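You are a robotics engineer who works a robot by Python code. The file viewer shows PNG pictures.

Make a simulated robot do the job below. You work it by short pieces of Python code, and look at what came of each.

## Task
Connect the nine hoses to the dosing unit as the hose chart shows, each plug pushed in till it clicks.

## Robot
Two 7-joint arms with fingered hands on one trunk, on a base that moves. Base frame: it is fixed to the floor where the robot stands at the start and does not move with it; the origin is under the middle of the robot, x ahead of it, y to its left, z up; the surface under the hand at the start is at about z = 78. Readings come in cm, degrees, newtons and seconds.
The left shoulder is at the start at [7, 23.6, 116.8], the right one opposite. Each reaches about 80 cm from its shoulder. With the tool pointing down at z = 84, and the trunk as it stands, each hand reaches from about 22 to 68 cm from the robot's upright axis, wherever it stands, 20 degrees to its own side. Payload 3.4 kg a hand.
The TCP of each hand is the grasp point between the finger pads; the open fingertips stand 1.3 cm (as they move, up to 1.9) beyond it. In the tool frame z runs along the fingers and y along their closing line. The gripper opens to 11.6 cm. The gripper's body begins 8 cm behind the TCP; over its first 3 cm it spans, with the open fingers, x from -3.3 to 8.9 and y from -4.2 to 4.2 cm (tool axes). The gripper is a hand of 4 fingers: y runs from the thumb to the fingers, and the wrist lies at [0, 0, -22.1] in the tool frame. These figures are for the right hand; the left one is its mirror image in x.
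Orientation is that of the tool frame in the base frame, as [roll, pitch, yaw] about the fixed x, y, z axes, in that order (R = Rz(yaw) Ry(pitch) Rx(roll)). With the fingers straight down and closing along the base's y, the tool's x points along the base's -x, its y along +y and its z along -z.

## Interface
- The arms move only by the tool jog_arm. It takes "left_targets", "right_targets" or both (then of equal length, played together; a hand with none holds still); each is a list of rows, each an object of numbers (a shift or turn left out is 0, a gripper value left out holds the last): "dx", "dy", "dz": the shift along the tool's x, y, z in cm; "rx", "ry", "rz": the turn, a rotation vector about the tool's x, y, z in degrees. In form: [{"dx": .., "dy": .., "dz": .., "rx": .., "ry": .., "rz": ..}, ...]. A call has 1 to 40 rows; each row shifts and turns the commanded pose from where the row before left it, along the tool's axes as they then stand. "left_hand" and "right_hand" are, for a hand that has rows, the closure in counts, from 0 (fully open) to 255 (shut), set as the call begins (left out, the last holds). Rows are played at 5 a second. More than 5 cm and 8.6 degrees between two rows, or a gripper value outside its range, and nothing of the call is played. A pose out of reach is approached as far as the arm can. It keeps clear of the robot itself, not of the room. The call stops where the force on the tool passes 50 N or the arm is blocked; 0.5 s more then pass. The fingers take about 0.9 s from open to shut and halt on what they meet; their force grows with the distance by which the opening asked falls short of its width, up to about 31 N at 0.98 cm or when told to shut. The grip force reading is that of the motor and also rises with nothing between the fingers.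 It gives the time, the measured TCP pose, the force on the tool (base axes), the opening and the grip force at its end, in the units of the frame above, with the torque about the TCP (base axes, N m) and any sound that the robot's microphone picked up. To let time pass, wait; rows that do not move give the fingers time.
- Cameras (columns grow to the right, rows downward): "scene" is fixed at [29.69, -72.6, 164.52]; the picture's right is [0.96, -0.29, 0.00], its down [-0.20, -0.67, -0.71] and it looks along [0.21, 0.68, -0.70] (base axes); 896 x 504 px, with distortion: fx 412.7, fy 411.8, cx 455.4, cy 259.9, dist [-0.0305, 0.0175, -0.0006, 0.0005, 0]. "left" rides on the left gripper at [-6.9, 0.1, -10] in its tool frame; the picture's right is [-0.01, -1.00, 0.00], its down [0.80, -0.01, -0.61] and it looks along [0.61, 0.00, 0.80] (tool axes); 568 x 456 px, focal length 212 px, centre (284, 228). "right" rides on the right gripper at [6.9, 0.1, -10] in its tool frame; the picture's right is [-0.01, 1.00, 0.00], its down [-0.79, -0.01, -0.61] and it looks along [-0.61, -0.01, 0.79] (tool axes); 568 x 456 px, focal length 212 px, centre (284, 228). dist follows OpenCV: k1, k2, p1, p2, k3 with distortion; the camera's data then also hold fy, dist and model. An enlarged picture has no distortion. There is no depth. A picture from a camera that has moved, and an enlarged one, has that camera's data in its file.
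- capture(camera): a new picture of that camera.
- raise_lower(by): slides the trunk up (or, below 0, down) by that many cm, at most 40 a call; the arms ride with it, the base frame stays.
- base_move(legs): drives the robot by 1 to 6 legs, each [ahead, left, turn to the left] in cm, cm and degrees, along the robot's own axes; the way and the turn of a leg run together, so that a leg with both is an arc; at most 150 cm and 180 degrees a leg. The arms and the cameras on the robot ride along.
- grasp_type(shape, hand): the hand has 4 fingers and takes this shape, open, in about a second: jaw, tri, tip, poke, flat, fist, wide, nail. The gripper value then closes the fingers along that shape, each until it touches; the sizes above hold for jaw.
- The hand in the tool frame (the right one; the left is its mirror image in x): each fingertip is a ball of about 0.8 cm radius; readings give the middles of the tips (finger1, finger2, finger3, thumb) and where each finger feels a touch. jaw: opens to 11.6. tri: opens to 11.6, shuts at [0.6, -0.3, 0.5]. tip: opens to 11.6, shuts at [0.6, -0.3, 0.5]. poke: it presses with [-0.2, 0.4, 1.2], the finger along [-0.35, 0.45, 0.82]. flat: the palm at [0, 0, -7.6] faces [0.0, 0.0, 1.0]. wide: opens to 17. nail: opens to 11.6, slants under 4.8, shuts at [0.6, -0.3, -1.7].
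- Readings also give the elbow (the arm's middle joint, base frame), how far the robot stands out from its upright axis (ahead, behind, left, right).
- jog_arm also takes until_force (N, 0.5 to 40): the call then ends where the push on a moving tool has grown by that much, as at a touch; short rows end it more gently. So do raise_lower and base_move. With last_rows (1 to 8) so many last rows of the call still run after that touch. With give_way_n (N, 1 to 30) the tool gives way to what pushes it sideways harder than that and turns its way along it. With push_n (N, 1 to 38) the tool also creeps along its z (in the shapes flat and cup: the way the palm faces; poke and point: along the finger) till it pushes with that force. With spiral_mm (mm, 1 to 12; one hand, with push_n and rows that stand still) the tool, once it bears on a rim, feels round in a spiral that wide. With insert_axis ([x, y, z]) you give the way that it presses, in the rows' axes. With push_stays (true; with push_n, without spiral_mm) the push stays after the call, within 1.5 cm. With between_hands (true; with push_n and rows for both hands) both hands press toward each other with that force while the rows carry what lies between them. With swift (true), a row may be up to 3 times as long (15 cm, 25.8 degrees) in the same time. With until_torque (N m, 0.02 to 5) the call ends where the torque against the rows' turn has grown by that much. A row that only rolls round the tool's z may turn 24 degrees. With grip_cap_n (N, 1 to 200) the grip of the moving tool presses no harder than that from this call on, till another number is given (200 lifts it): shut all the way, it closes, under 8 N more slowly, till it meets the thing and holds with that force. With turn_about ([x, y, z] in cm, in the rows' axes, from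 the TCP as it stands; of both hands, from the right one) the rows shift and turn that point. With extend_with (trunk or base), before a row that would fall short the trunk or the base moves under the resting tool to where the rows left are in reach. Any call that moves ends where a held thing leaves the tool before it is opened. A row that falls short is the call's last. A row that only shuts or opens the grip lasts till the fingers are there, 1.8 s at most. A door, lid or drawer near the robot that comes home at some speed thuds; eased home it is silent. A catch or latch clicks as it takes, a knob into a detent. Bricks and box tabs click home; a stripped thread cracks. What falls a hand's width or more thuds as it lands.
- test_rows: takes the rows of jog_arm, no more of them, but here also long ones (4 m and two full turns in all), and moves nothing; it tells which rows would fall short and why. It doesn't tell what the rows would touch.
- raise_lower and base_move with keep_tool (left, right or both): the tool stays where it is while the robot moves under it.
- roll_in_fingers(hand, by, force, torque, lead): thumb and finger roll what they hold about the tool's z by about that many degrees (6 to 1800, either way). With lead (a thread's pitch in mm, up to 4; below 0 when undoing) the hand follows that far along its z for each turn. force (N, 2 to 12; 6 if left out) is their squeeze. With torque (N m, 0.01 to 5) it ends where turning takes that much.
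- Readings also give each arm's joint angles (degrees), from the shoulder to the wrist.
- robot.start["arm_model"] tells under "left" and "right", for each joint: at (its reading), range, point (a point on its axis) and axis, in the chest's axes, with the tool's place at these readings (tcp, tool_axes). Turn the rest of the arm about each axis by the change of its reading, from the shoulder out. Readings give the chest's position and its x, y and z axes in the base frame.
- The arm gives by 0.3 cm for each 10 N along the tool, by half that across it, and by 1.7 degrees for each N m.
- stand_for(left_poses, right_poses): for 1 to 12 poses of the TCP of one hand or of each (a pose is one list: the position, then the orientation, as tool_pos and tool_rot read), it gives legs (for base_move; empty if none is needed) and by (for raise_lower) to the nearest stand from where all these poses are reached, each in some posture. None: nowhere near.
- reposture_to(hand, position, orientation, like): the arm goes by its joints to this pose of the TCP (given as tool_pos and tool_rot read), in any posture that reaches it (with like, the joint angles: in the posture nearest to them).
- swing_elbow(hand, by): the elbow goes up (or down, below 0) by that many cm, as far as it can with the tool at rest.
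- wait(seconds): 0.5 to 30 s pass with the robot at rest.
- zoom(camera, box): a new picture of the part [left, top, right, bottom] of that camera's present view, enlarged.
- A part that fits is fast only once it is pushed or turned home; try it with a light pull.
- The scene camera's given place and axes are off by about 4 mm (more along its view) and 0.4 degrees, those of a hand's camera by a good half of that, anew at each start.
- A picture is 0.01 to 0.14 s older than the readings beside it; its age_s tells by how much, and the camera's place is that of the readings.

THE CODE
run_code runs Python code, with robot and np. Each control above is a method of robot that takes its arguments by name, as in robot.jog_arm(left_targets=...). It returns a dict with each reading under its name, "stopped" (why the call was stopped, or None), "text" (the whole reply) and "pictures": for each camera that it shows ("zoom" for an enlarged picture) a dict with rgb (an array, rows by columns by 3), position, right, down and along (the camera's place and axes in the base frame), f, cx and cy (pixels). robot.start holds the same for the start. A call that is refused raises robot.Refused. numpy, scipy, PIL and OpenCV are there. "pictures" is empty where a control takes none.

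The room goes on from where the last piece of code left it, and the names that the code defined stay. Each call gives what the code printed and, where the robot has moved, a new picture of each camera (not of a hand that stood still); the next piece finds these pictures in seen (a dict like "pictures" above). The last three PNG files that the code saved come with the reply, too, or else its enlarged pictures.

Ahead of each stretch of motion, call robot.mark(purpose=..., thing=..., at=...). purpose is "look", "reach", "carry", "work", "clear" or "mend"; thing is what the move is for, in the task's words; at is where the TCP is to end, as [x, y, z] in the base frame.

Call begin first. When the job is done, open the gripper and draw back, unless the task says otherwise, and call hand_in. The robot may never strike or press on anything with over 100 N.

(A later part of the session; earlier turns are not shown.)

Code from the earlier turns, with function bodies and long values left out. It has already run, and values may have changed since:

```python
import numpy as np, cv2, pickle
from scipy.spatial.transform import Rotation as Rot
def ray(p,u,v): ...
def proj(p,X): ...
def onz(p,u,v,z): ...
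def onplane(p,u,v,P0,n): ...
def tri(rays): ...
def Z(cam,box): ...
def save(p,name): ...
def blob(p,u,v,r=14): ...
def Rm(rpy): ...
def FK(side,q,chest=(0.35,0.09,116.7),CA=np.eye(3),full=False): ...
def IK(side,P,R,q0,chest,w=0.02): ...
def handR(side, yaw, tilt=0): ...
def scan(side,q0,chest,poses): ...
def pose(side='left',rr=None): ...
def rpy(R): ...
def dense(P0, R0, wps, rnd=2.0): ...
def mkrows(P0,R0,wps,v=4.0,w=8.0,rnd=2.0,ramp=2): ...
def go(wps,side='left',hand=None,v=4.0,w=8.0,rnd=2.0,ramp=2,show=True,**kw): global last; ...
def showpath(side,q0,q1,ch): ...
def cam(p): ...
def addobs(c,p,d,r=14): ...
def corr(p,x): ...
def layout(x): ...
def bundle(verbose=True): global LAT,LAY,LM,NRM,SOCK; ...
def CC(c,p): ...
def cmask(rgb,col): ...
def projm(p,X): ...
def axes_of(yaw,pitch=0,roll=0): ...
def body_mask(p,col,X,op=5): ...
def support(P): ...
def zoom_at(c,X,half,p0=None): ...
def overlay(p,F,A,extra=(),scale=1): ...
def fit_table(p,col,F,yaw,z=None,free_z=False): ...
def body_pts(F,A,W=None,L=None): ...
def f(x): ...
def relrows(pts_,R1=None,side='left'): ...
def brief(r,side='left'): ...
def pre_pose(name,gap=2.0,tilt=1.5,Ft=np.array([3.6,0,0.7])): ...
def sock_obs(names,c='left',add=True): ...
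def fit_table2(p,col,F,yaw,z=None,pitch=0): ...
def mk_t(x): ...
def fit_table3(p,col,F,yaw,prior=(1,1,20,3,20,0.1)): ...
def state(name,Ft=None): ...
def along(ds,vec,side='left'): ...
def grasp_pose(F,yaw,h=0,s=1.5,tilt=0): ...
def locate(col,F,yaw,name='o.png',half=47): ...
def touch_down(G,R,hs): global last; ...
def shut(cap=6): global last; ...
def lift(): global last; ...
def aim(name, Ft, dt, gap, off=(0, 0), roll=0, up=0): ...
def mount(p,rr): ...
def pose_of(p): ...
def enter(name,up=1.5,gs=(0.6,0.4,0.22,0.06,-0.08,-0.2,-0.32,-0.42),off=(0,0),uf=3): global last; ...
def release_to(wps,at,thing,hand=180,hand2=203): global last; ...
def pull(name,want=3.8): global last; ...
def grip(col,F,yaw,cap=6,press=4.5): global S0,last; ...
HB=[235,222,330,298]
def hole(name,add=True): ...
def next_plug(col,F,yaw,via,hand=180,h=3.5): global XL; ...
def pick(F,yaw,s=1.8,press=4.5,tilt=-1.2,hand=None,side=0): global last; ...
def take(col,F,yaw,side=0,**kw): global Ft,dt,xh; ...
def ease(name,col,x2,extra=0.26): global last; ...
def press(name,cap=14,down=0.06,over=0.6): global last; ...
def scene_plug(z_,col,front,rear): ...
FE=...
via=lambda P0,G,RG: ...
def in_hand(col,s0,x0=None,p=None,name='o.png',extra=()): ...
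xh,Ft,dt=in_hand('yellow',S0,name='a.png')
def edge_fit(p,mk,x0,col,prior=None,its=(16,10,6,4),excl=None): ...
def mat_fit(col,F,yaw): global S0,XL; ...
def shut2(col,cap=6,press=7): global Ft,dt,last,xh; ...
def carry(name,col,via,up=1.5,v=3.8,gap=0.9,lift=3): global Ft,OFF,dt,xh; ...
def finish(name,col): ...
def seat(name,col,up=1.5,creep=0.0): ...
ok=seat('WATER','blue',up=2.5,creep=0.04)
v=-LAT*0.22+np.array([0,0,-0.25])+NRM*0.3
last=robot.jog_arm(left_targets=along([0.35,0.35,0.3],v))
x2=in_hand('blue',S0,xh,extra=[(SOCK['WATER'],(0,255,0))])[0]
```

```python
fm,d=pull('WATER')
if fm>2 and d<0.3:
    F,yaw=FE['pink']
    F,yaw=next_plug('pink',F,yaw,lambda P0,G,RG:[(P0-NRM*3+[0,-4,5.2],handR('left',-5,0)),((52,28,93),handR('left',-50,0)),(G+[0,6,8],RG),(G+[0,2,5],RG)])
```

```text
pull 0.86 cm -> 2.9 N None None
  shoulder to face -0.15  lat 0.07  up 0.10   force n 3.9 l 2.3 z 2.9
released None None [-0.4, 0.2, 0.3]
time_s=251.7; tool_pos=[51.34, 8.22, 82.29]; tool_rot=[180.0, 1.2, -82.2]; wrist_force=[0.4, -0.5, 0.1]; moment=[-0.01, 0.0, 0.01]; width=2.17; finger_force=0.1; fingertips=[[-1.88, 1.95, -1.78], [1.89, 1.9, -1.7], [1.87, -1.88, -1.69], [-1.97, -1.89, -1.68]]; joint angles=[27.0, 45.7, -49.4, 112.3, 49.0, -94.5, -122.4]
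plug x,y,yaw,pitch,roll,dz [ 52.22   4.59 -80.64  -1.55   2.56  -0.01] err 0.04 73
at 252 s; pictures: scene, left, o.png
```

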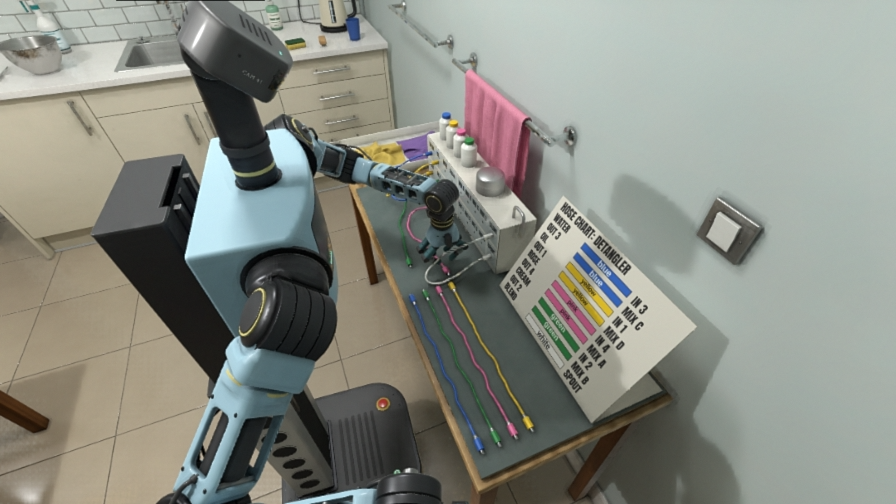

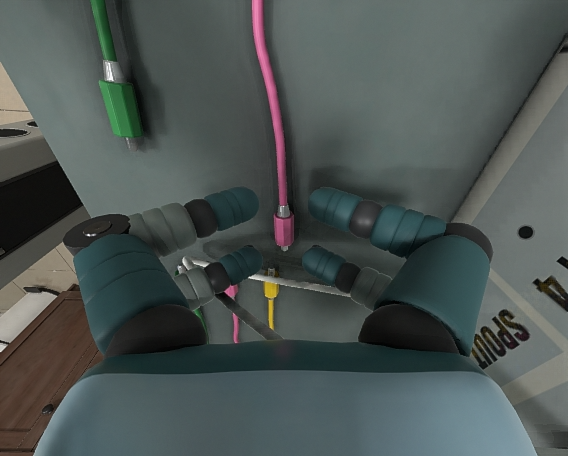

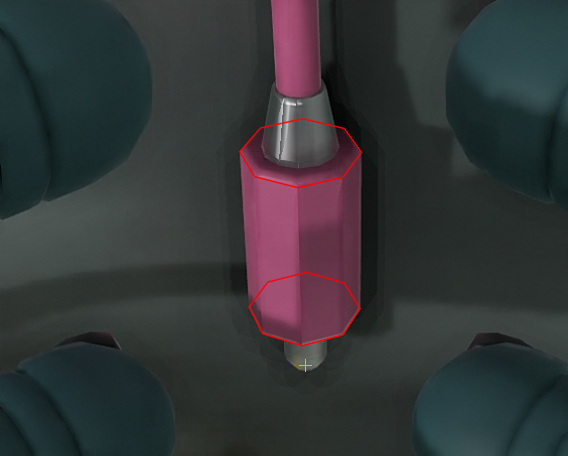

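```python
def take(col,F,yaw,side=0,**kw):
    robot.mark(purpose='reach',thing=col+' hose plug',at=grasp_pose(F,yaw)[0].tolist())
    if not pick(F,yaw,side=side,**kw): print('CHECK descent');return False
    mat_fit(col,F,yaw)
    if not 1.4<S0<2.0: print('CHECK s');return False
    return shut2(col,press=4.5)
if take('pink',F,yaw):
    carry('ROSE','pink',lambda Pp,Rp:[((52,17,88),handR('left',-55,0)),((53,31,90.5),handR('left',-10,0)),(Pp-NRM*1.0+[0,-1,0.2],Rp)],lift=3.5,v=4.4)
```

```text
down [51.76, 8.27, 78.26] [-179.8, 0.8, -81.0] [0.1, 1.2, 4.1] [None, [2.26, 1.71, -0.73], [2.31, -1.73, -0.89], None]
on mat [ 52.16   4.6  -80.57  -1.39   2.93  -0.02] 0.05 s 1.7 lat 0.18 rel yaw 0.3
shut [51.66, 8.16, 78.36] [1.2, 1.0, 4.2] 5.8 [[-1.86, 0.91, -1.7], [1.85, 1.25, -1.79], [1.92, -1.24, -1.81], [-1.9, -0.76, -1.73]] [[-1.45, 0.45, -1.17], [1.86, 0.67, -1.67], [1.92, -0.55, -1.69], [-1.53, -0.22, -1.02]]
in hand s,lat,h,yaw,pitch,roll [ 1.7   0.01  1.6   0.66  0.02 -1.39] err 0.12 40
time_s=259.6; tool_pos=[55.68, 37.4, 89.47]; tool_rot=[-179.9, -1.2, 4.9]; wrist_force=[0.0, -0.1, -0.1]; moment=[0.02, -0.06, 0.02]; width=0.13; finger_force=5.8; fingertips=[[-1.96, 0.77, -1.64], [1.85, 1.25, -1.79], [1.92, -1.24, -1.81], [-1.9, -0.76, -1.73]]; touch=[None, [1.84, 0.74, -1.71], [1.9, -0.5, -1.71], None]; joint angles=[17.5, 71.4, -19.9, 88.6, 72.0, -86.9, -80.1]
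in hand s,lat,h,yaw,pitch,roll [ 1.7  -0.    1.48  0.11 -2.67 -3.42] err 0.36 38
  shoulder to face 1.89  lat 0.09  up -0.37   force n -0.0 l -0.1 z -0.1
hole ROSE lat 0.02 up 0.11 [  59   52 2380] True
at 260 s; pictures: scene, left, a.png, o.png
```

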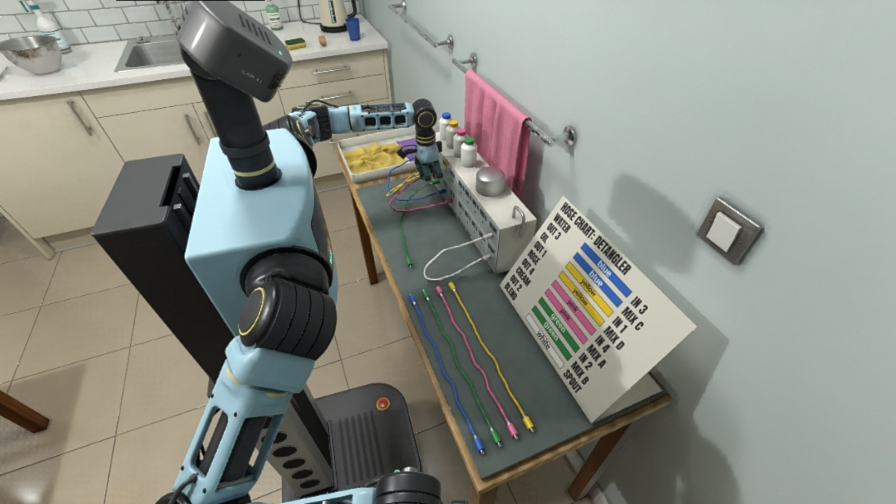

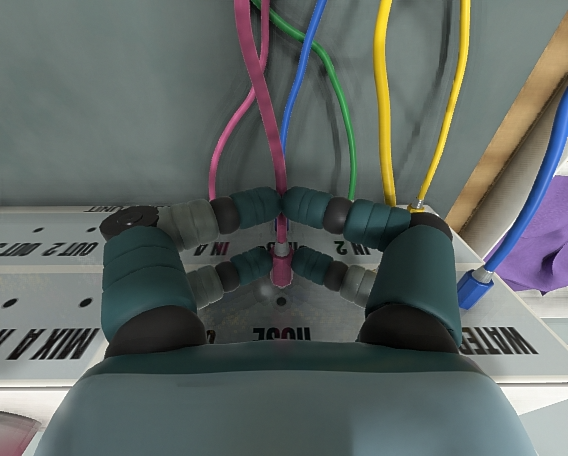

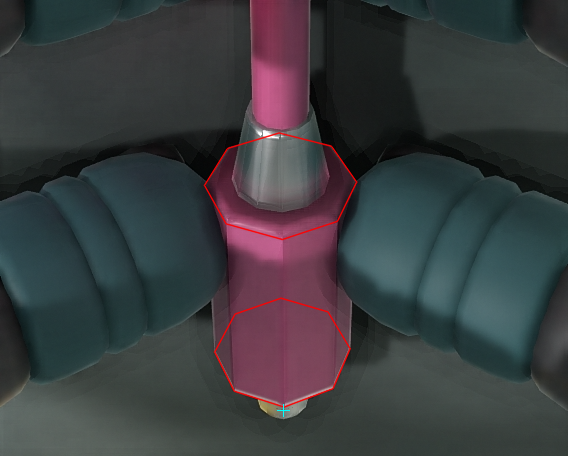

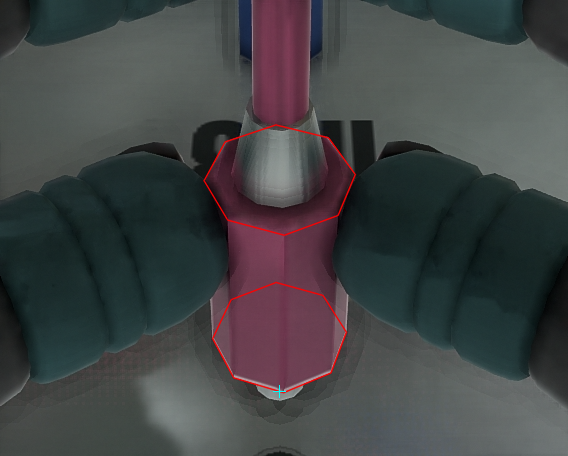

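```python
z_=Z('left',HB);Pz,Rz=pose_of(z_);P,R=pose()
print(Pz-P,np.degrees(Rot.from_matrix(Rz@R.T).as_rotvec()))
Pz,Rz=pose_of(seen['left']);print(Pz-P,np.degrees(Rot.from_matrix(Rz@R.T).as_rotvec()))
sock_obs(['MIXA','OUT1','OUT2'],add=False)
```

```text
[-0.05 -0.03  0.07] [ 0.06 -0.12 -0.1 ]
[-0.05 -0.03  0.07] [ 0.06 -0.12 -0.1 ]
MIXA [282.65 227.51] [282.02 234.71] [  75   56 2528] on face [-0.01  0.06  0.09]
OUT1 [286.14 229.46] [288.5 223.5] [2 2 2] on face [ 0.   -0.04 -0.15]
OUT2 [286.24 228.29] [286.33 232.33] [ 52  27 864] on face [-0.01  0.07  0.1 ]
at 260 s; pictures: 362_zoom.png, 363_zoom.png, 364_zoom.png
```

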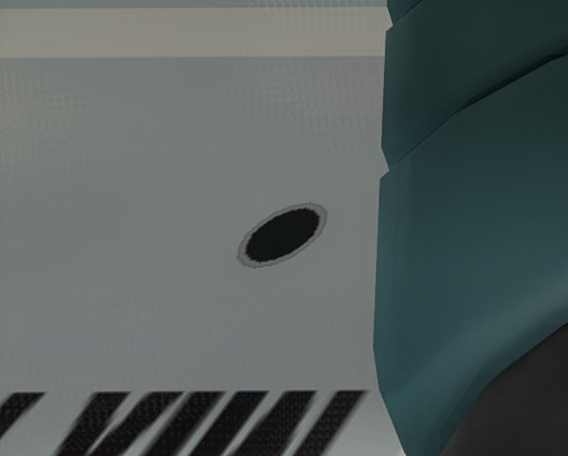

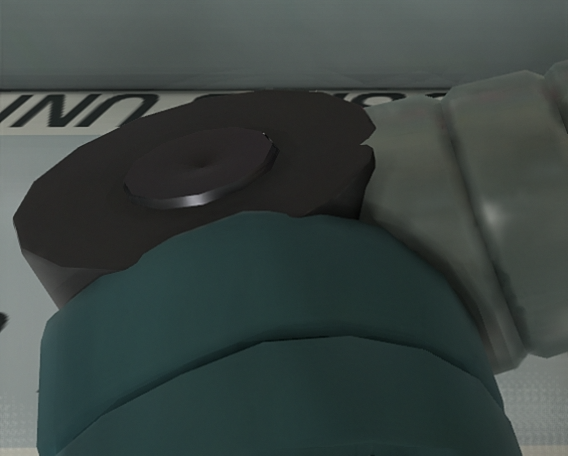

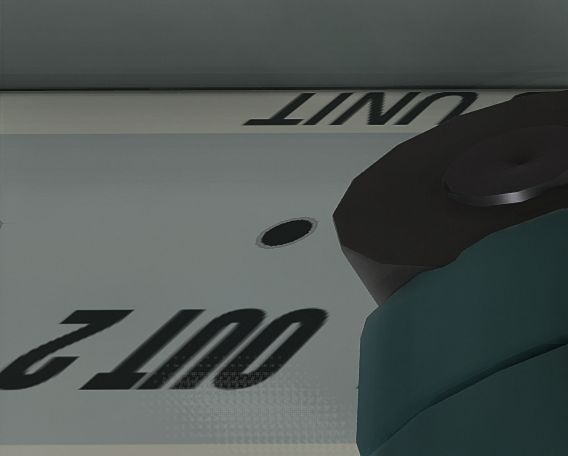

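```python
def hole(name,add=True):
    z_=zoom_at('left',SOCK[name],47,seen_left());q=CC('left',z_);uv=proj(q,SOCK[name])
    g=cv2.GaussianBlur(cv2.cvtColor(z_['rgb'],cv2.COLOR_RGB2GRAY),(0,0),1.2).astype(float)
    u,v=np.round(uv).astype(int);r=52
    w=g[v-r:v+r+1,u-r:u+r+1];mn=np.percentile(g[v-8:v+9,u-8:u+9],50);bg=np.percentile(w,60)
    m=cv2.morphologyEx((w<mn+(bg-mn)*0.4).astype(np.uint8),cv2.MORPH_OPEN,np.ones((5,5),np.uint8))
    n,l,st,ce=cv2.connectedComponentsWithStats(m);i=l[r,r]
    b=ce[i]+[u-r,v-r];d=onplane(q,*b,SOCK[name],NRM)-SOCK[name]
    ok=i>0 and 45<st[i,2]<75 and 35<st[i,3]<65
    if not ok: print('hole not found',st[i]);return (0.05,0.04)
    Pz,Rz=pose_of(z_);P,R=pose()
    X=SOCK[name]+LAT*(d@LAT)+np.array([0,0,0.6*d[2]+0.02]);X2=P+R@Rz.T@(X-Pz)-SOCK[name]
    print('hole',name,'lat %.2f up %.2f'%(d@LAT,d[2]),'-> aim lat %.2f up %.2f'%(X2@LAT,X2[2]),st[i,2:])
    return float(X2@LAT),float(X2[2])
def seen_left():
    p=last['pictures'].get('left') if last.get('pictures') else None
    return p or robot.capture(camera='left')['pictures']['left']
def seat(name,col,up=1.5,creep=0.0):
    d=enter(name,up=up,off=(OFF[0]+0.02,OFF[1]+creep),gs=(0.5,0.3,0.12,-0.04,-0.19,-0.32,-0.44))
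    t=last.get('left_touch')
    held=t is not None and t[1] is not None and t[2] is not None and (t[1][2]+t[2][2])/2<-1.52
    if held and d<0.74: return finish(name,col)
    print('CHECK entry');globals()['x2']=in_hand(col,S0,xh,extra=[(SOCK[name],(0,255,0))],name='a.png')[0];return False
OFF=(0.05,0.03)
ok=seat('ROSE','pink',up=1.0,creep=0.07);print(ok)
```

```text
time_s=261.7; tool_pos=[56.9, 37.49, 89.99]; tool_rot=[-179.9, -3.8, 5.5]; wrist_force=[-2.1, -0.6, 0.5]; moment=[0.0, -0.02, -0.01]; width=0.12; finger_force=5.9; fingertips=[[-1.96, 0.77, -1.64], [1.85, 1.25, -1.79], [1.92, -1.24, -1.81], [-1.9, -0.76, -1.73]]; touch=[None, [1.79, 0.69, -1.6], [1.78, -0.64, -1.6], None]; joint angles=[18.9, 70.4, -19.8, 87.9, 70.7, -85.8, -79.9]
  shoulder to face 0.74  lat 0.10  up 0.31   force n -2.1 l -0.4 z 0.5
CHECK entry
in hand s,lat,h,yaw,pitch,roll [ 1.7  -0.01  1.34 -0.15 -4.99 -8.73] err 0.35 32
False
at 262 s; pictures: scene, left, a.png
```

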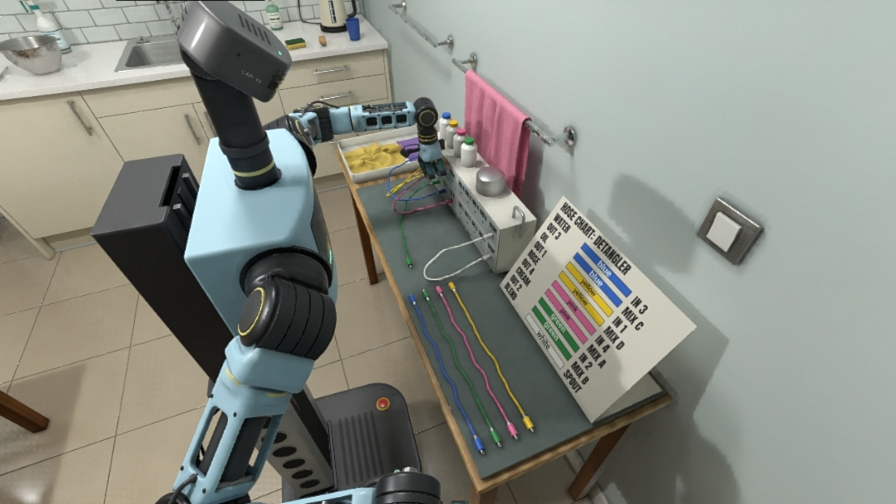

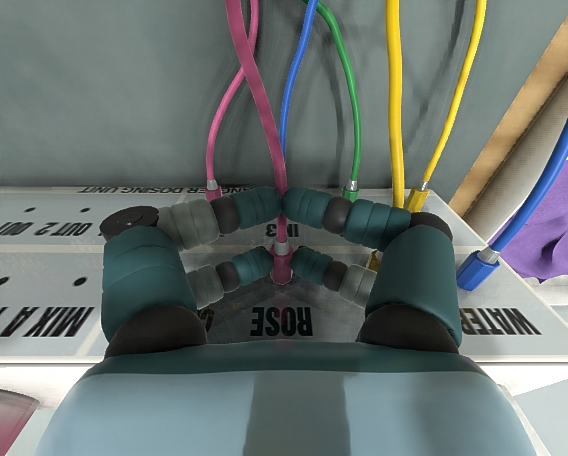

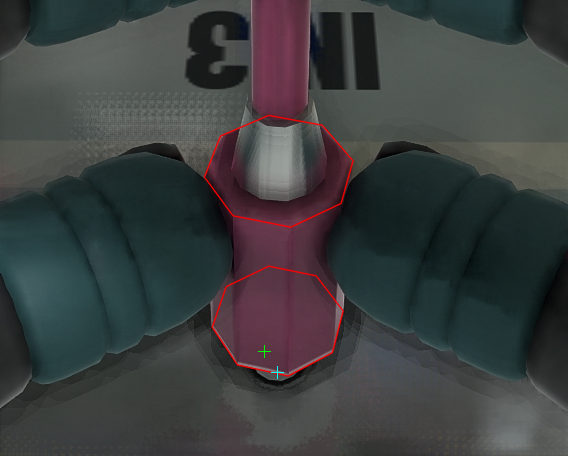

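```python
rows=along([1],NRM*0.15+[0,0,-0.1])+along([1]*2,NRM*0.18+[0,0,-0.05])+along([0.19]*4,NRM)
last=robot.jog_arm(left_targets=rows,until_force=24,grip_cap_n=14);brief(last);state('ROSE')
if last.get('heard'): fm,d=pull('ROSE',want=3.8)
x2=in_hand('pink',S0,x2,extra=[(SOCK['ROSE'],(0,255,0))])[0]
```

```text
time_s=263.7; tool_pos=[57.8, 37.47, 89.74]; tool_rot=[-179.9, -4.0, 5.5]; wrist_force=[-12.2, -1.8, 2.6]; moment=[0.0, -0.25, -0.01]; width=0.08; finger_force=14.2; fingertips=[[-1.85, 0.76, -1.86], [1.9, 1.25, -1.82], [1.94, -1.11, -1.83], [-1.89, -0.59, -1.69]]; touch=[None, [1.75, 0.81, -1.72], [1.8, -0.61, -1.71], None]; joint angles=[22.7, 67.4, -21.4, 84.7, 68.3, -87.1, -81.3]
  * heard snap
  shoulder to face -0.15  lat -0.01  up 0.07   force n -12.3 l -0.6 z 2.6
pull 0.84 cm -> 2.6 N None None
  shoulder to face -0.06  lat 0.10  up 0.07   force n 3.0 l 0.1 z 2.2
in hand s,lat,h,yaw,pitch,roll [ 1.7   0.01  1.43  0.15 -3.61 -8.09] err 0.05 33
at 265 s; pictures: scene, left, o.png
```

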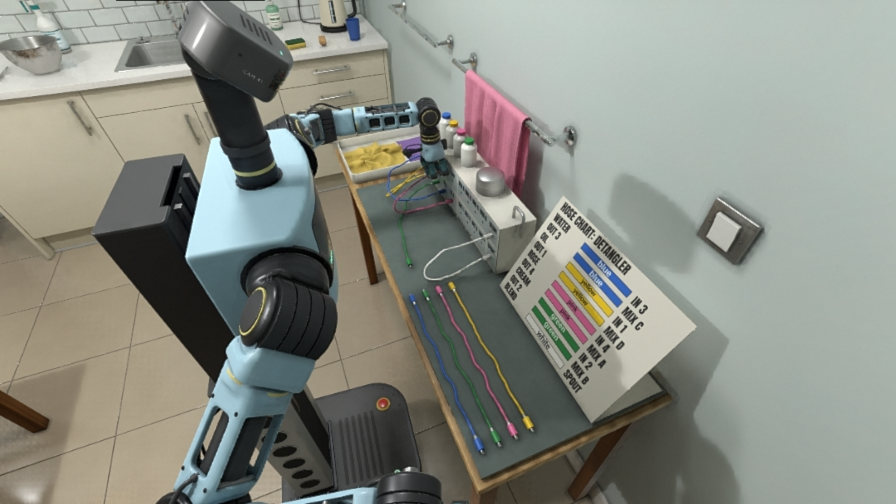

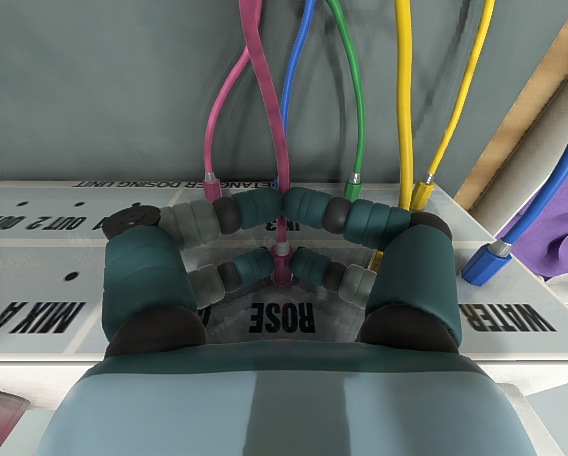

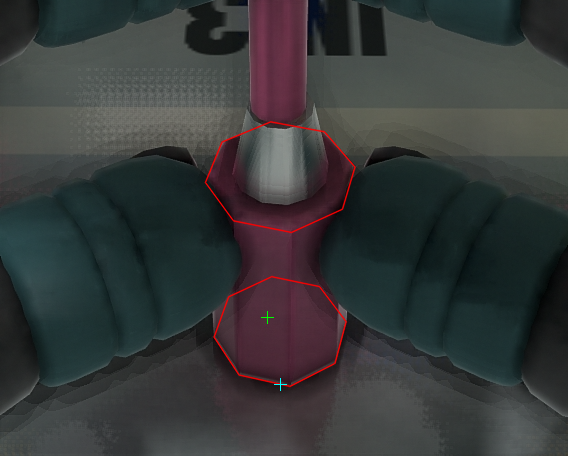

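```python
F,yaw=FE['green']
F,yaw=next_plug('green',F,yaw,lambda P0,G,RG:[(P0-NRM*3+[0,-5,4.5],handR('left',-10,0)),(G+[3,6,10],RG),(G+[0,1,6],RG)],hand=188)
zsc=Z('scene',[370,150,490,250]);save(zsc,'b.png')
```

```text
released None None [0.3, -0.2, -0.4]
time_s=271.6; tool_pos=[42.67, 14.47, 82.05]; tool_rot=[-180.0, 1.1, -92.8]; wrist_force=[-0.3, 0.5, -0.7]; moment=[-0.03, -0.01, 0.01]; width=2.22; finger_force=0.1; fingertips=[[-1.9, 1.92, -1.85], [1.95, 1.96, -1.76], [1.9, -1.89, -1.8], [-1.94, -1.96, -1.83]]; joint angles=[4.2, 67.2, -37.3, 130.5, 50.7, -83.5, -131.0]
plug x,y,yaw,pitch,roll,dz [ 42.67  10.77 -91.13  -2.     0.26  -0.13] err 0.02 69
at 272 s; pictures: scene, left, o.png, b.png
```

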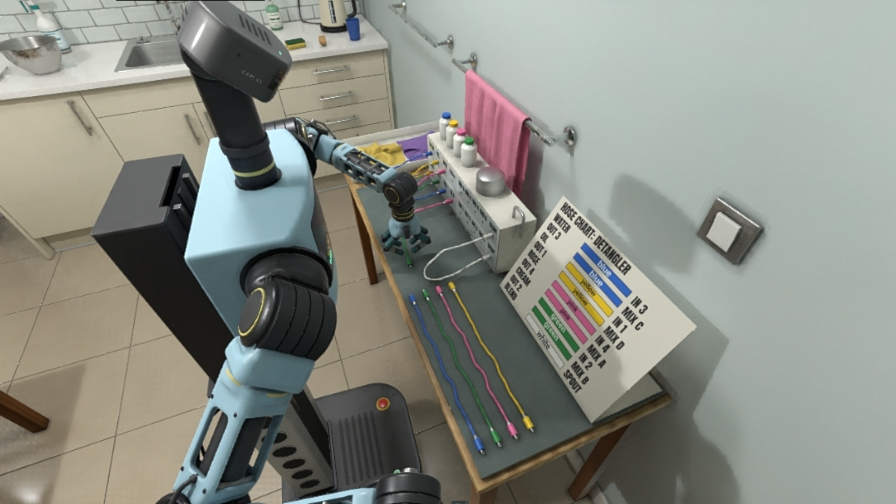

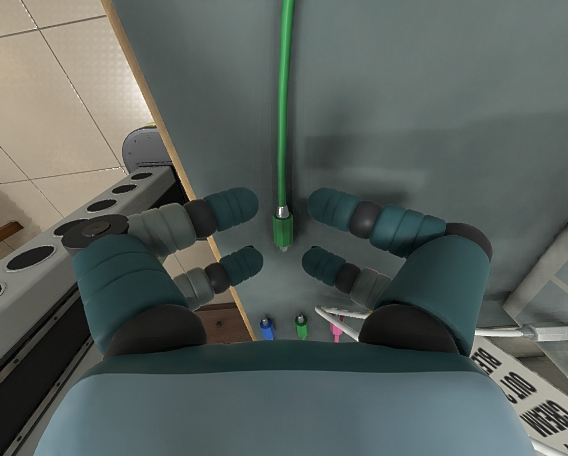

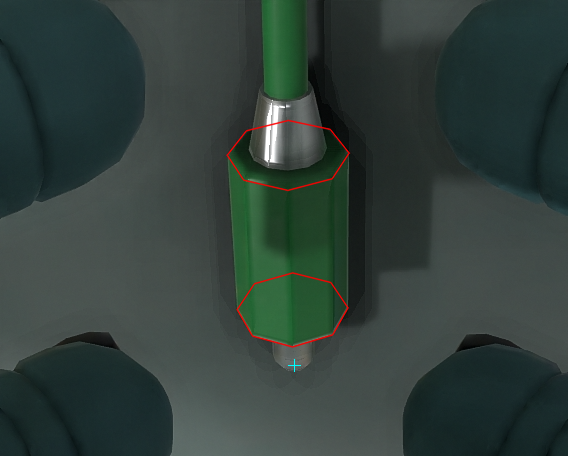

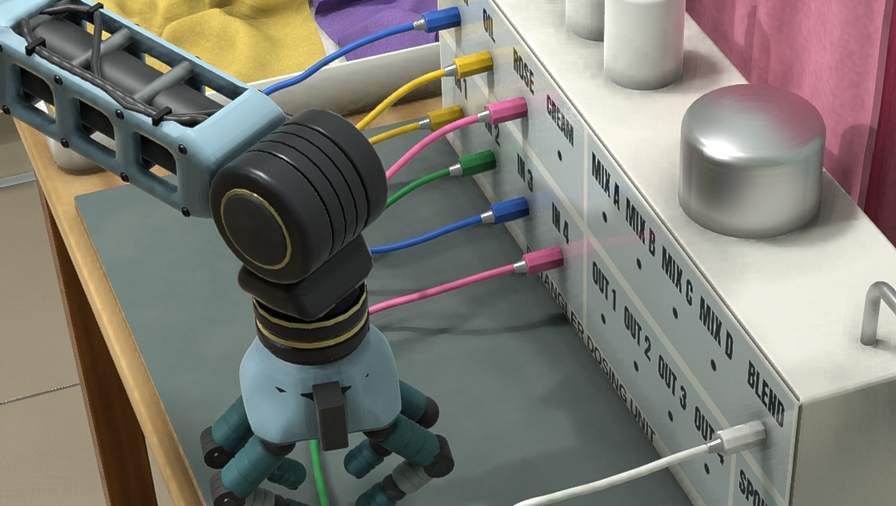

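```python
if take('green',F,yaw):
    carry('CREAM','green',lambda Pp,Rp:[((46,18,86.5),handR('left',-55,0)),((52.5,27,90),handR('left',-8,0)),(Pp-NRM*1.0+[0,-0.7,0.2],Rp)],lift=3,v=4.4)
```

```text
down [42.69, 14.53, 78.31] [179.9, 1.0, -91.1] [0.4, -0.8, 4.6] [None, [2.31, 1.6, -0.86], [2.31, -1.67, -0.91], None]
on mat [ 42.55  10.89 -91.03  -1.63   0.12  -0.04] 0.07 s 1.69 lat 0.02 rel yaw 0.1
shut [42.79, 14.53, 78.29] [1.1, -0.8, 3.4] 5.6 [[-1.94, 0.8, -1.67], [1.89, 1.3, -1.83], [1.93, -1.3, -1.77], [-1.93, -0.72, -1.65]] [None, [1.93, 0.67, -1.58], [1.9, -0.71, -1.63], [-1.44, -0.27, -0.92]]
in hand s,lat,h,yaw,pitch,roll [ 1.69  0.05  1.59  0.81  0.07 -1.09] err 0.28 44
time_s=279.1; tool_pos=[56.26, 31.38, 89.52]; tool_rot=[179.8, -1.3, 4.7]; wrist_force=[0.1, -0.8, 0.2]; moment=[0.01, 0.01, -0.02]; width=0.24; finger_force=5.8; fingertips=[[-1.94, 0.8, -1.67], [1.89, 1.3, -1.83], [1.93, -1.3, -1.77], [-1.93, -0.72, -1.65]]; touch=[None, [1.96, 0.68, -1.69], [1.84, -0.74, -1.75], None]; joint angles=[17.7, 65.0, -18.3, 96.5, 66.2, -92.3, -71.8]
in hand s,lat,h,yaw,pitch,roll [ 1.69  0.05  1.55  0.79 -1.22 -1.07] err 0.44 38
  shoulder to face 1.90  lat 0.10  up -0.21   force n 0.0 l -0.8 z 0.2
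hole CREAM lat 0.22 up -0.03 -> aim lat 0.08 up 0.05 [  59   51 2371]
at 279 s; pictures: scene, left, a.png, o.png
```

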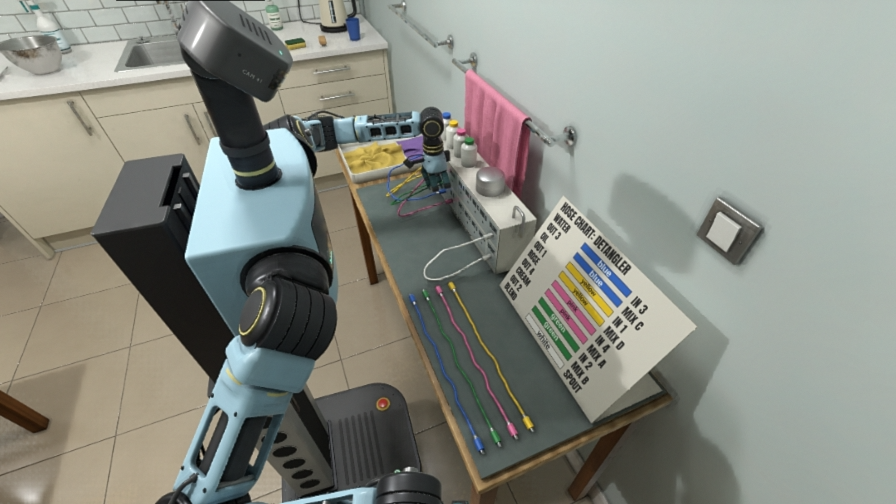

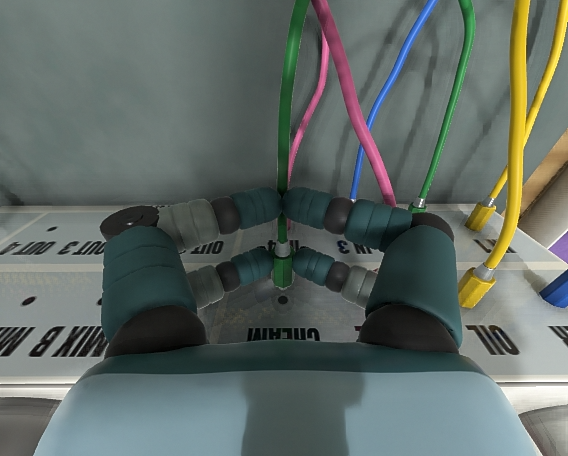

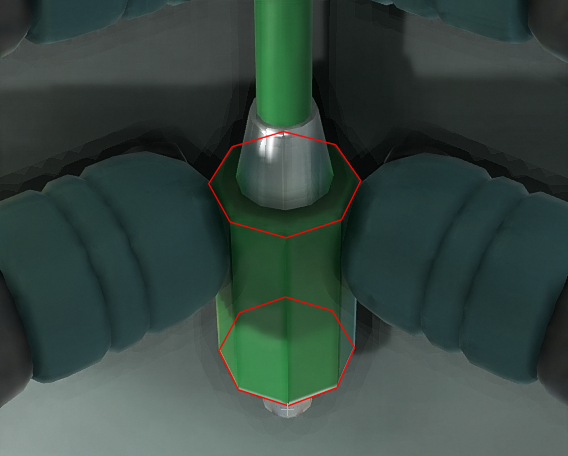

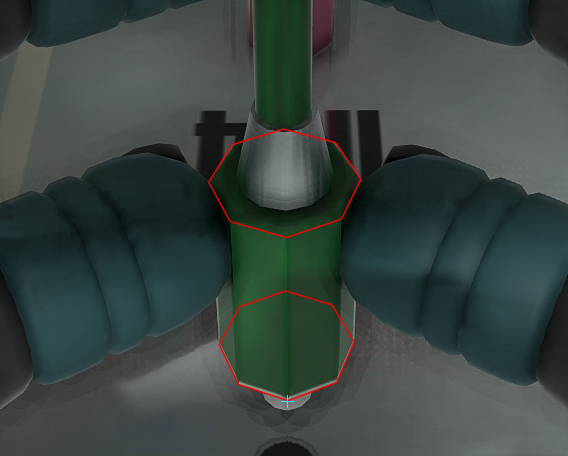

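```python
ok=seat('CREAM','green',up=1.5,creep=0.02);print(ok)
zsc=Z('scene',[390,225,510,330]);save(zsc,'b.png')
```

```text
time_s=280.8; tool_pos=[57.5, 31.57, 89.81]; tool_rot=[-179.9, -2.7, 4.4]; wrist_force=[-1.7, -0.3, -0.8]; moment=[-0.02, -0.05, -0.01]; width=0.24; finger_force=5.7; fingertips=[[-1.94, 0.8, -1.67], [1.89, 1.3, -1.83], [1.93, -1.3, -1.77], [-1.93, -0.72, -1.65]]; touch=[None, [1.93, 0.71, -1.7], [1.82, -0.68, -1.69], None]; joint angles=[20.5, 63.3, -19.4, 94.5, 64.5, -92.4, -72.7]
  shoulder to face 0.69  lat 0.15  up 0.17   force n -1.7 l -0.1 z -0.8
  shoulder to face 0.69  lat 0.15  up 0.17   force n -1.7 l -0.1 z -0.8
time_s=282.9; tool_pos=[58.35, 31.52, 89.86]; tool_rot=[-179.8, -2.7, 4.6]; wrist_force=[-9.5, -1.5, 0.1]; moment=[0.02, -0.2, 0.0]; width=0.16; finger_force=14.2; fingertips=[[-1.93, 0.81, -1.83], [1.9, 1.14, -1.8], [1.9, -1.05, -1.76], [-1.93, -0.72, -1.65]]; touch=[None, [1.7, 0.6, -1.75], [1.98, -0.59, -1.63], None]; joint angles=[23.4, 61.3, -20.8, 91.9, 63.1, -93.2, -73.9]
  * heard snap
  shoulder to face -0.15  lat 0.02  up 0.22   force n -9.6 l -0.6 z 0.1
pull 0.7 cm -> 1.8 N None None
  shoulder to face 0.02  lat 0.21  up 0.18   force n 2.3 l -0.3 z -0.4
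pull 0.1 cm -> 6.2 N None None
  shoulder to face 0.05  lat 0.21  up 0.16   force n 6.5 l -0.2 z -1.0
in hand s,lat,h,yaw,pitch,roll [ 1.69  0.01  1.54  0.86 -4.69 -2.43] err 0.44 37
True
at 285 s; pictures: scene, left, o.png, b.png
```

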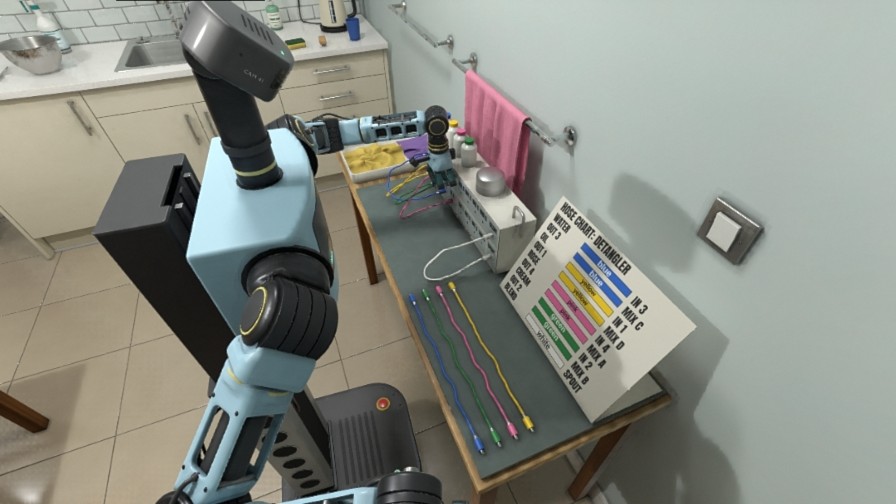

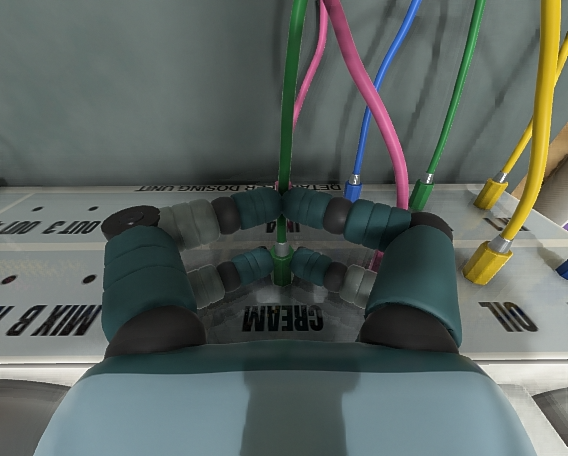

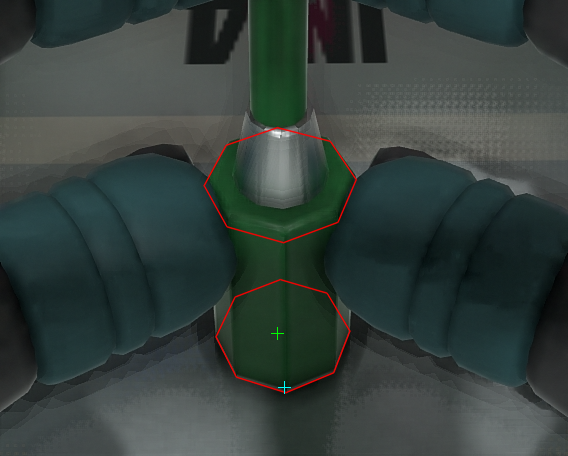

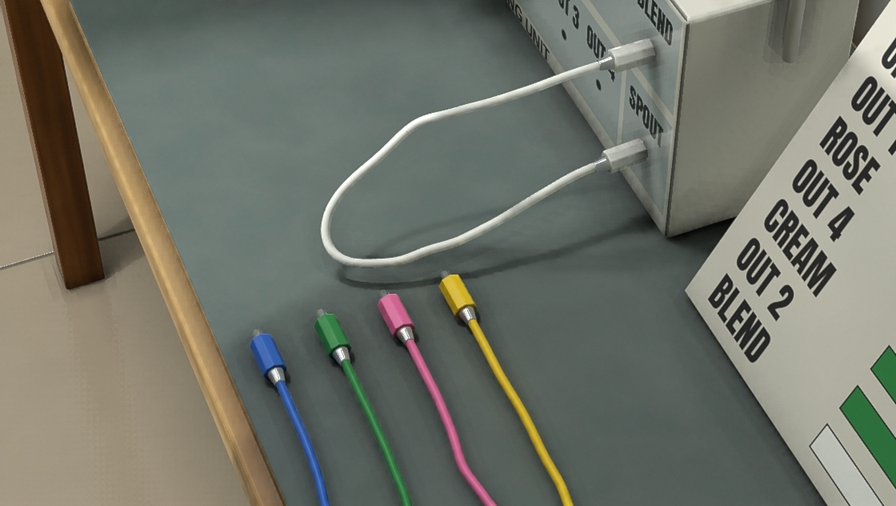

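```python
FR={c:scene_plug(zsc,c,a,b) for c,a,b in[('blue',(262,341),(274,368)),('green',(327,319),(339,347)),('pink',(389,299),(402,327)),('yellow',(450,281),(464,309))]}
p=CC('scene',zsc)
for uv in[(324,235),(355,263),(450,245),(530,200),(345,183),(420,120),(520,90)]:
    print(uv,onplane(p,*uv,SOCK['SPOUT'],LAT))
for uv in[(338,270),(400,284),(500,268)]: print('shadow',onz(p,*uv,79.2))
F,yaw=FR['blue'];G,RG=grasp_pose(F,95.5,s=1.8,tilt=-1.2);P0,R0=pose()
via=lambda P0,G,RG:[(P0-NRM*4+[0,-6,4.5],handR('left',15,0)),(G+[3,5,13],handR('left',75,0)),(G+[0,-0.5,8],RG)]
print(robot.test_rows(left_targets=mkrows(P0,R0,via(P0,G,RG)+[(G+[0,0,3.5],RG),(G,RG)],rnd=4))['text'])
```

```text
blue [40.27 -0.38 79.92] 92.9 2.8
green [44.07  0.06 79.92] 90.8 3.4
pink [47.79  0.31 79.92] 92.8 1.9
yellow [51.57  0.74 79.92] 92.2 2.1
(324, 235) [44.76  2.11 84.37]
(355, 263) [46.46  2.27 81.35]
(450, 245) [52.26  2.83 80.43]
(530, 200) [57.26  3.3  82.17]
(345, 183) [46.16  2.24 87.91]
(420, 120) [50.57  2.67 91.  ]
(520, 90) [56.43  3.22 91.11]
shadow [45.81  3.96 79.2 ]
shadow [48.94  1.85 79.2 ]
shadow [54.83  1.32 79.2 ]
every row is in reach
left fingertips at the last pose, as now bent (base frame): [[41.5, -5.9, 80.2], [41.5, -2.1, 80.1], [39.2, -2.3, 80.1], [40.0, -6.0, 80.1]]
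at 285 s; pictures: scene
```

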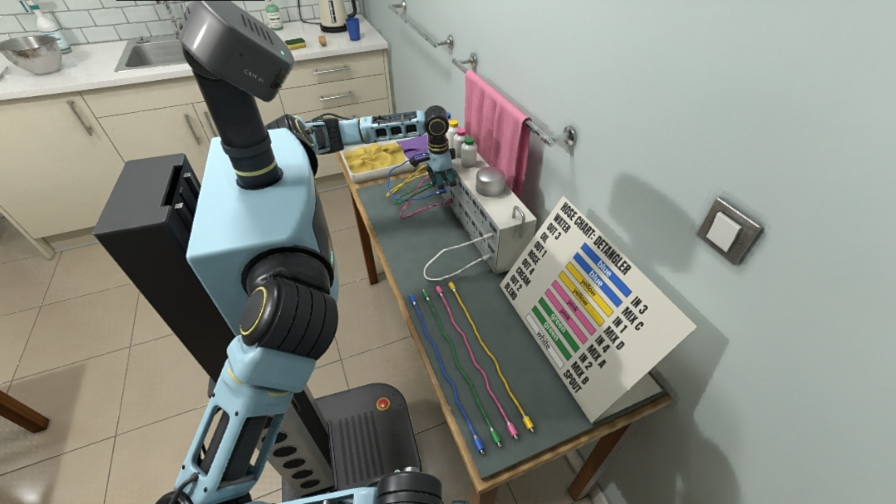

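```python
F,yaw=next_plug('blue',(40.27,-0.5),95.5,via,hand=188)
```

```text
released None None [-0.1, -0.7, -0.9]
time_s=292.6; tool_pos=[40.51, -4.12, 82.12]; tool_rot=[179.8, 1.1, 95.5]; wrist_force=[0.7, 0.2, -1.0]; moment=[-0.01, 0.0, 0.02]; width=2.2; finger_force=0.0; fingertips=[[-1.88, 1.78, -1.72], [1.89, 1.88, -1.75], [1.87, -1.93, -1.64], [-1.88, -1.96, -1.71]]; joint angles=[32.8, 36.9, -73.5, 125.7, 41.9, -96.0, 84.3]
plug x,y,yaw,pitch,roll,dz [40.16 -0.49 95.38 -1.76  0.53  0.02] err 0.02 73
at 293 s; pictures: scene, left, o.png
```

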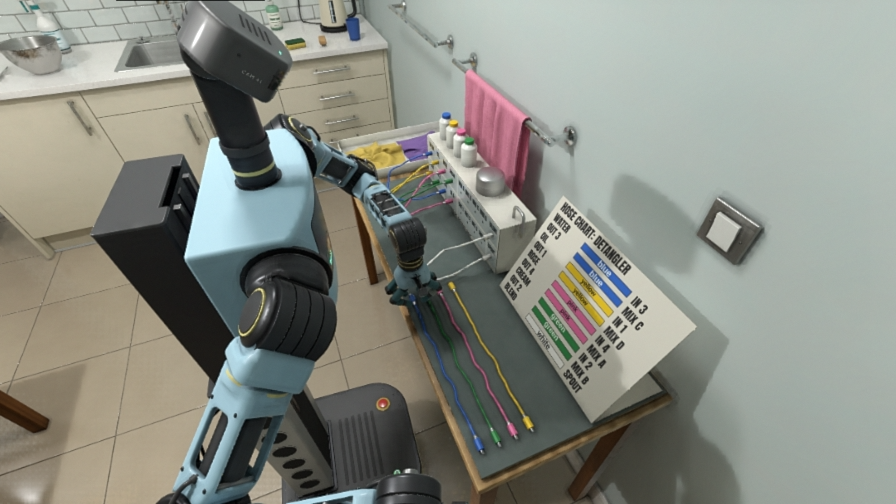

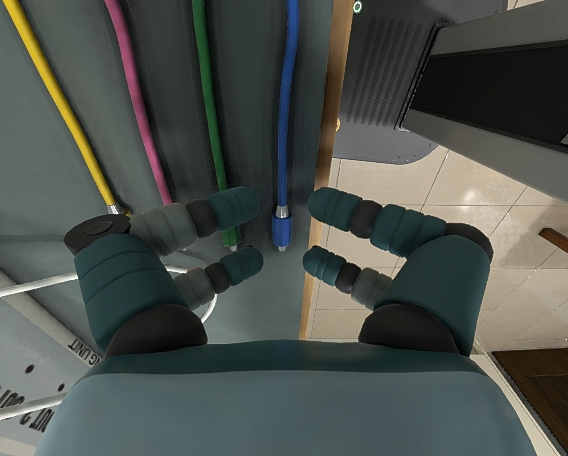

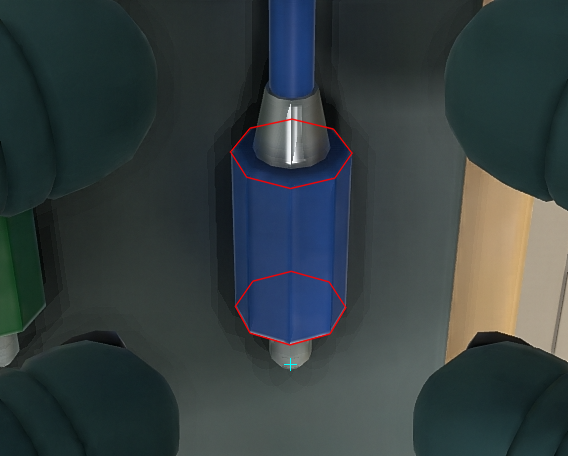

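```python
if take('blue',F,yaw,side=0.28):
    carry('OUT3','blue',lambda Pp,Rp:[((40.3,1,87),handR('left',92,0)),((42,11,86.5),handR('left',70,0)),((50,15,84),handR('left',20,0)),(Pp-NRM*1.5+[0,0,0.3],Rp)],lift=6,v=4.4)
```

```text
down [40.14, -4.3, 78.41] [-179.8, 1.3, 95.5] [-0.7, -0.2, 2.8] [None, [1.87, 3.85, -2.09], [2.33, -1.72, -0.79], None]
on mat [40.17 -0.47 95.23 -1.52  0.57  0.05] 0.04 s 1.72 lat 0.28 rel yaw -0.1
shut [40.26, -4.3, 78.39] [-0.3, -0.3, 5.8] 6.4 [[-1.94, 0.79, -1.76], [1.93, 1.27, -1.8], [1.9, -1.27, -1.84], [-1.88, -0.7, -1.64]] [[-1.55, 0.35, -1.24], [1.95, 0.68, -1.6], [1.97, -0.82, -1.51], [-1.48, -0.35, -0.99]]
in hand s,lat,h,yaw,pitch,roll [ 1.72  0.07  1.64  1.21  0.09 28.72] err 0.02 43
time_s=301.5; tool_pos=[57.84, 14.45, 81.76]; tool_rot=[-179.8, -1.3, 4.3]; wrist_force=[0.9, -0.1, -0.5]; moment=[0.02, -0.01, 0.04]; width=0.19; finger_force=6.8; fingertips=[[-1.94, 0.79, -1.76], [1.93, 1.27, -1.8], [1.9, -1.27, -1.84], [-1.88, -0.7, -1.64]]; touch=[None, [1.76, 0.72, -1.72], [1.92, -0.76, -1.68], None]; joint angles=[47.1, 54.1, -67.3, 98.2, 63.2, -79.6, -44.2]
in hand s,lat,h,yaw,pitch,roll [ 1.72  0.06  1.57  1.05 -0.83 28.38] err 0.08 33
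  shoulder to face 1.90  lat 0.05  up -0.25   force n 0.9 l -0.2 z -0.5
hole OUT3 lat 0.03 up 0.07 -> aim lat -0.03 up 0.07 [  59   52 2389]
at 301 s; pictures: scene, left, a.png, o.png
```

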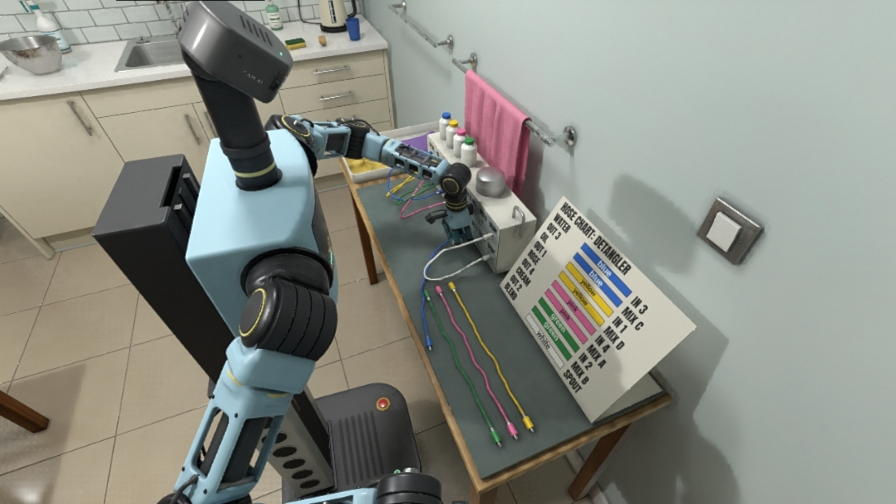

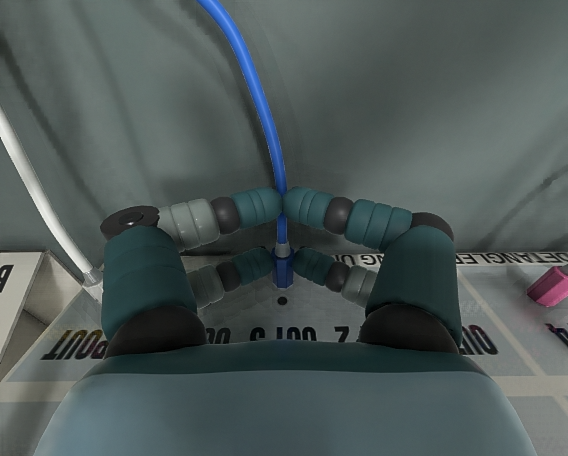

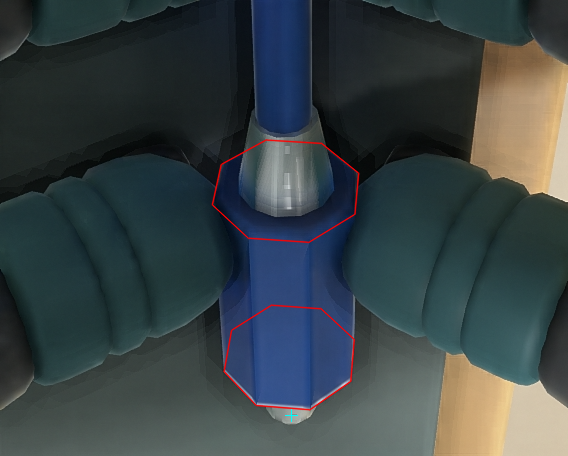

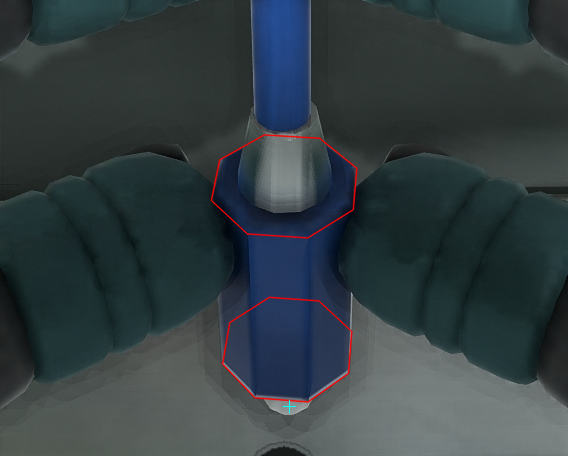

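```python
ok=seat('OUT3','blue',up=1.5,creep=0.02);print(ok)
zsc=Z('scene',[385,245,495,360]);save(zsc,'b.png')
```

```text
time_s=303.2; tool_pos=[59.11, 14.48, 82.21]; tool_rot=[179.7, -2.3, 4.3]; wrist_force=[-2.7, 0.1, -0.9]; moment=[0.05, -0.05, -0.01]; width=0.19; finger_force=6.2; fingertips=[[-1.94, 0.79, -1.76], [1.93, 1.27, -1.8], [1.9, -1.27, -1.84], [-1.88, -0.7, -1.64]]; touch=[None, [1.8, 0.75, -1.71], [1.92, -0.75, -1.72], None]; joint angles=[47.7, 53.2, -66.8, 96.4, 63.1, -79.0, -45.1]
  shoulder to face 0.67  lat -0.03  up 0.26   force n -2.7 l 0.4 z -0.9
  shoulder to face 0.67  lat -0.03  up 0.26   force n -2.7 l 0.4 z -0.9
time_s=305.2; tool_pos=[59.79, 14.57, 81.99]; tool_rot=[179.7, -2.7, 4.3]; wrist_force=[-11.6, -0.2, -0.5]; moment=[0.0, -0.2, 0.1]; width=0.12; finger_force=13.7; fingertips=[[-1.82, 0.74, -1.66], [1.93, 1.27, -1.8], [1.87, -1.25, -1.74], [-1.88, -0.7, -1.64]]; touch=[None, [1.79, 0.64, -1.74], [1.91, -0.71, -1.72], None]; joint angles=[48.4, 51.6, -66.7, 93.7, 63.0, -79.0, -46.3]
  * heard snap
  shoulder to face -0.01  lat -0.00  up 0.06   force n -11.6 l 0.9 z -0.5
pull 0.8 cm -> 2.6 N None None
  shoulder to face -0.03  lat 0.02  up 0.16   force n 4.9 l 0.1 z 0.5
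in hand s,lat,h,yaw,pitch,roll [ 1.72  0.05  1.53  1.81 -2.   29.43] err 0.04 35
True
at 306 s; pictures: scene, left, o.png, b.png
```

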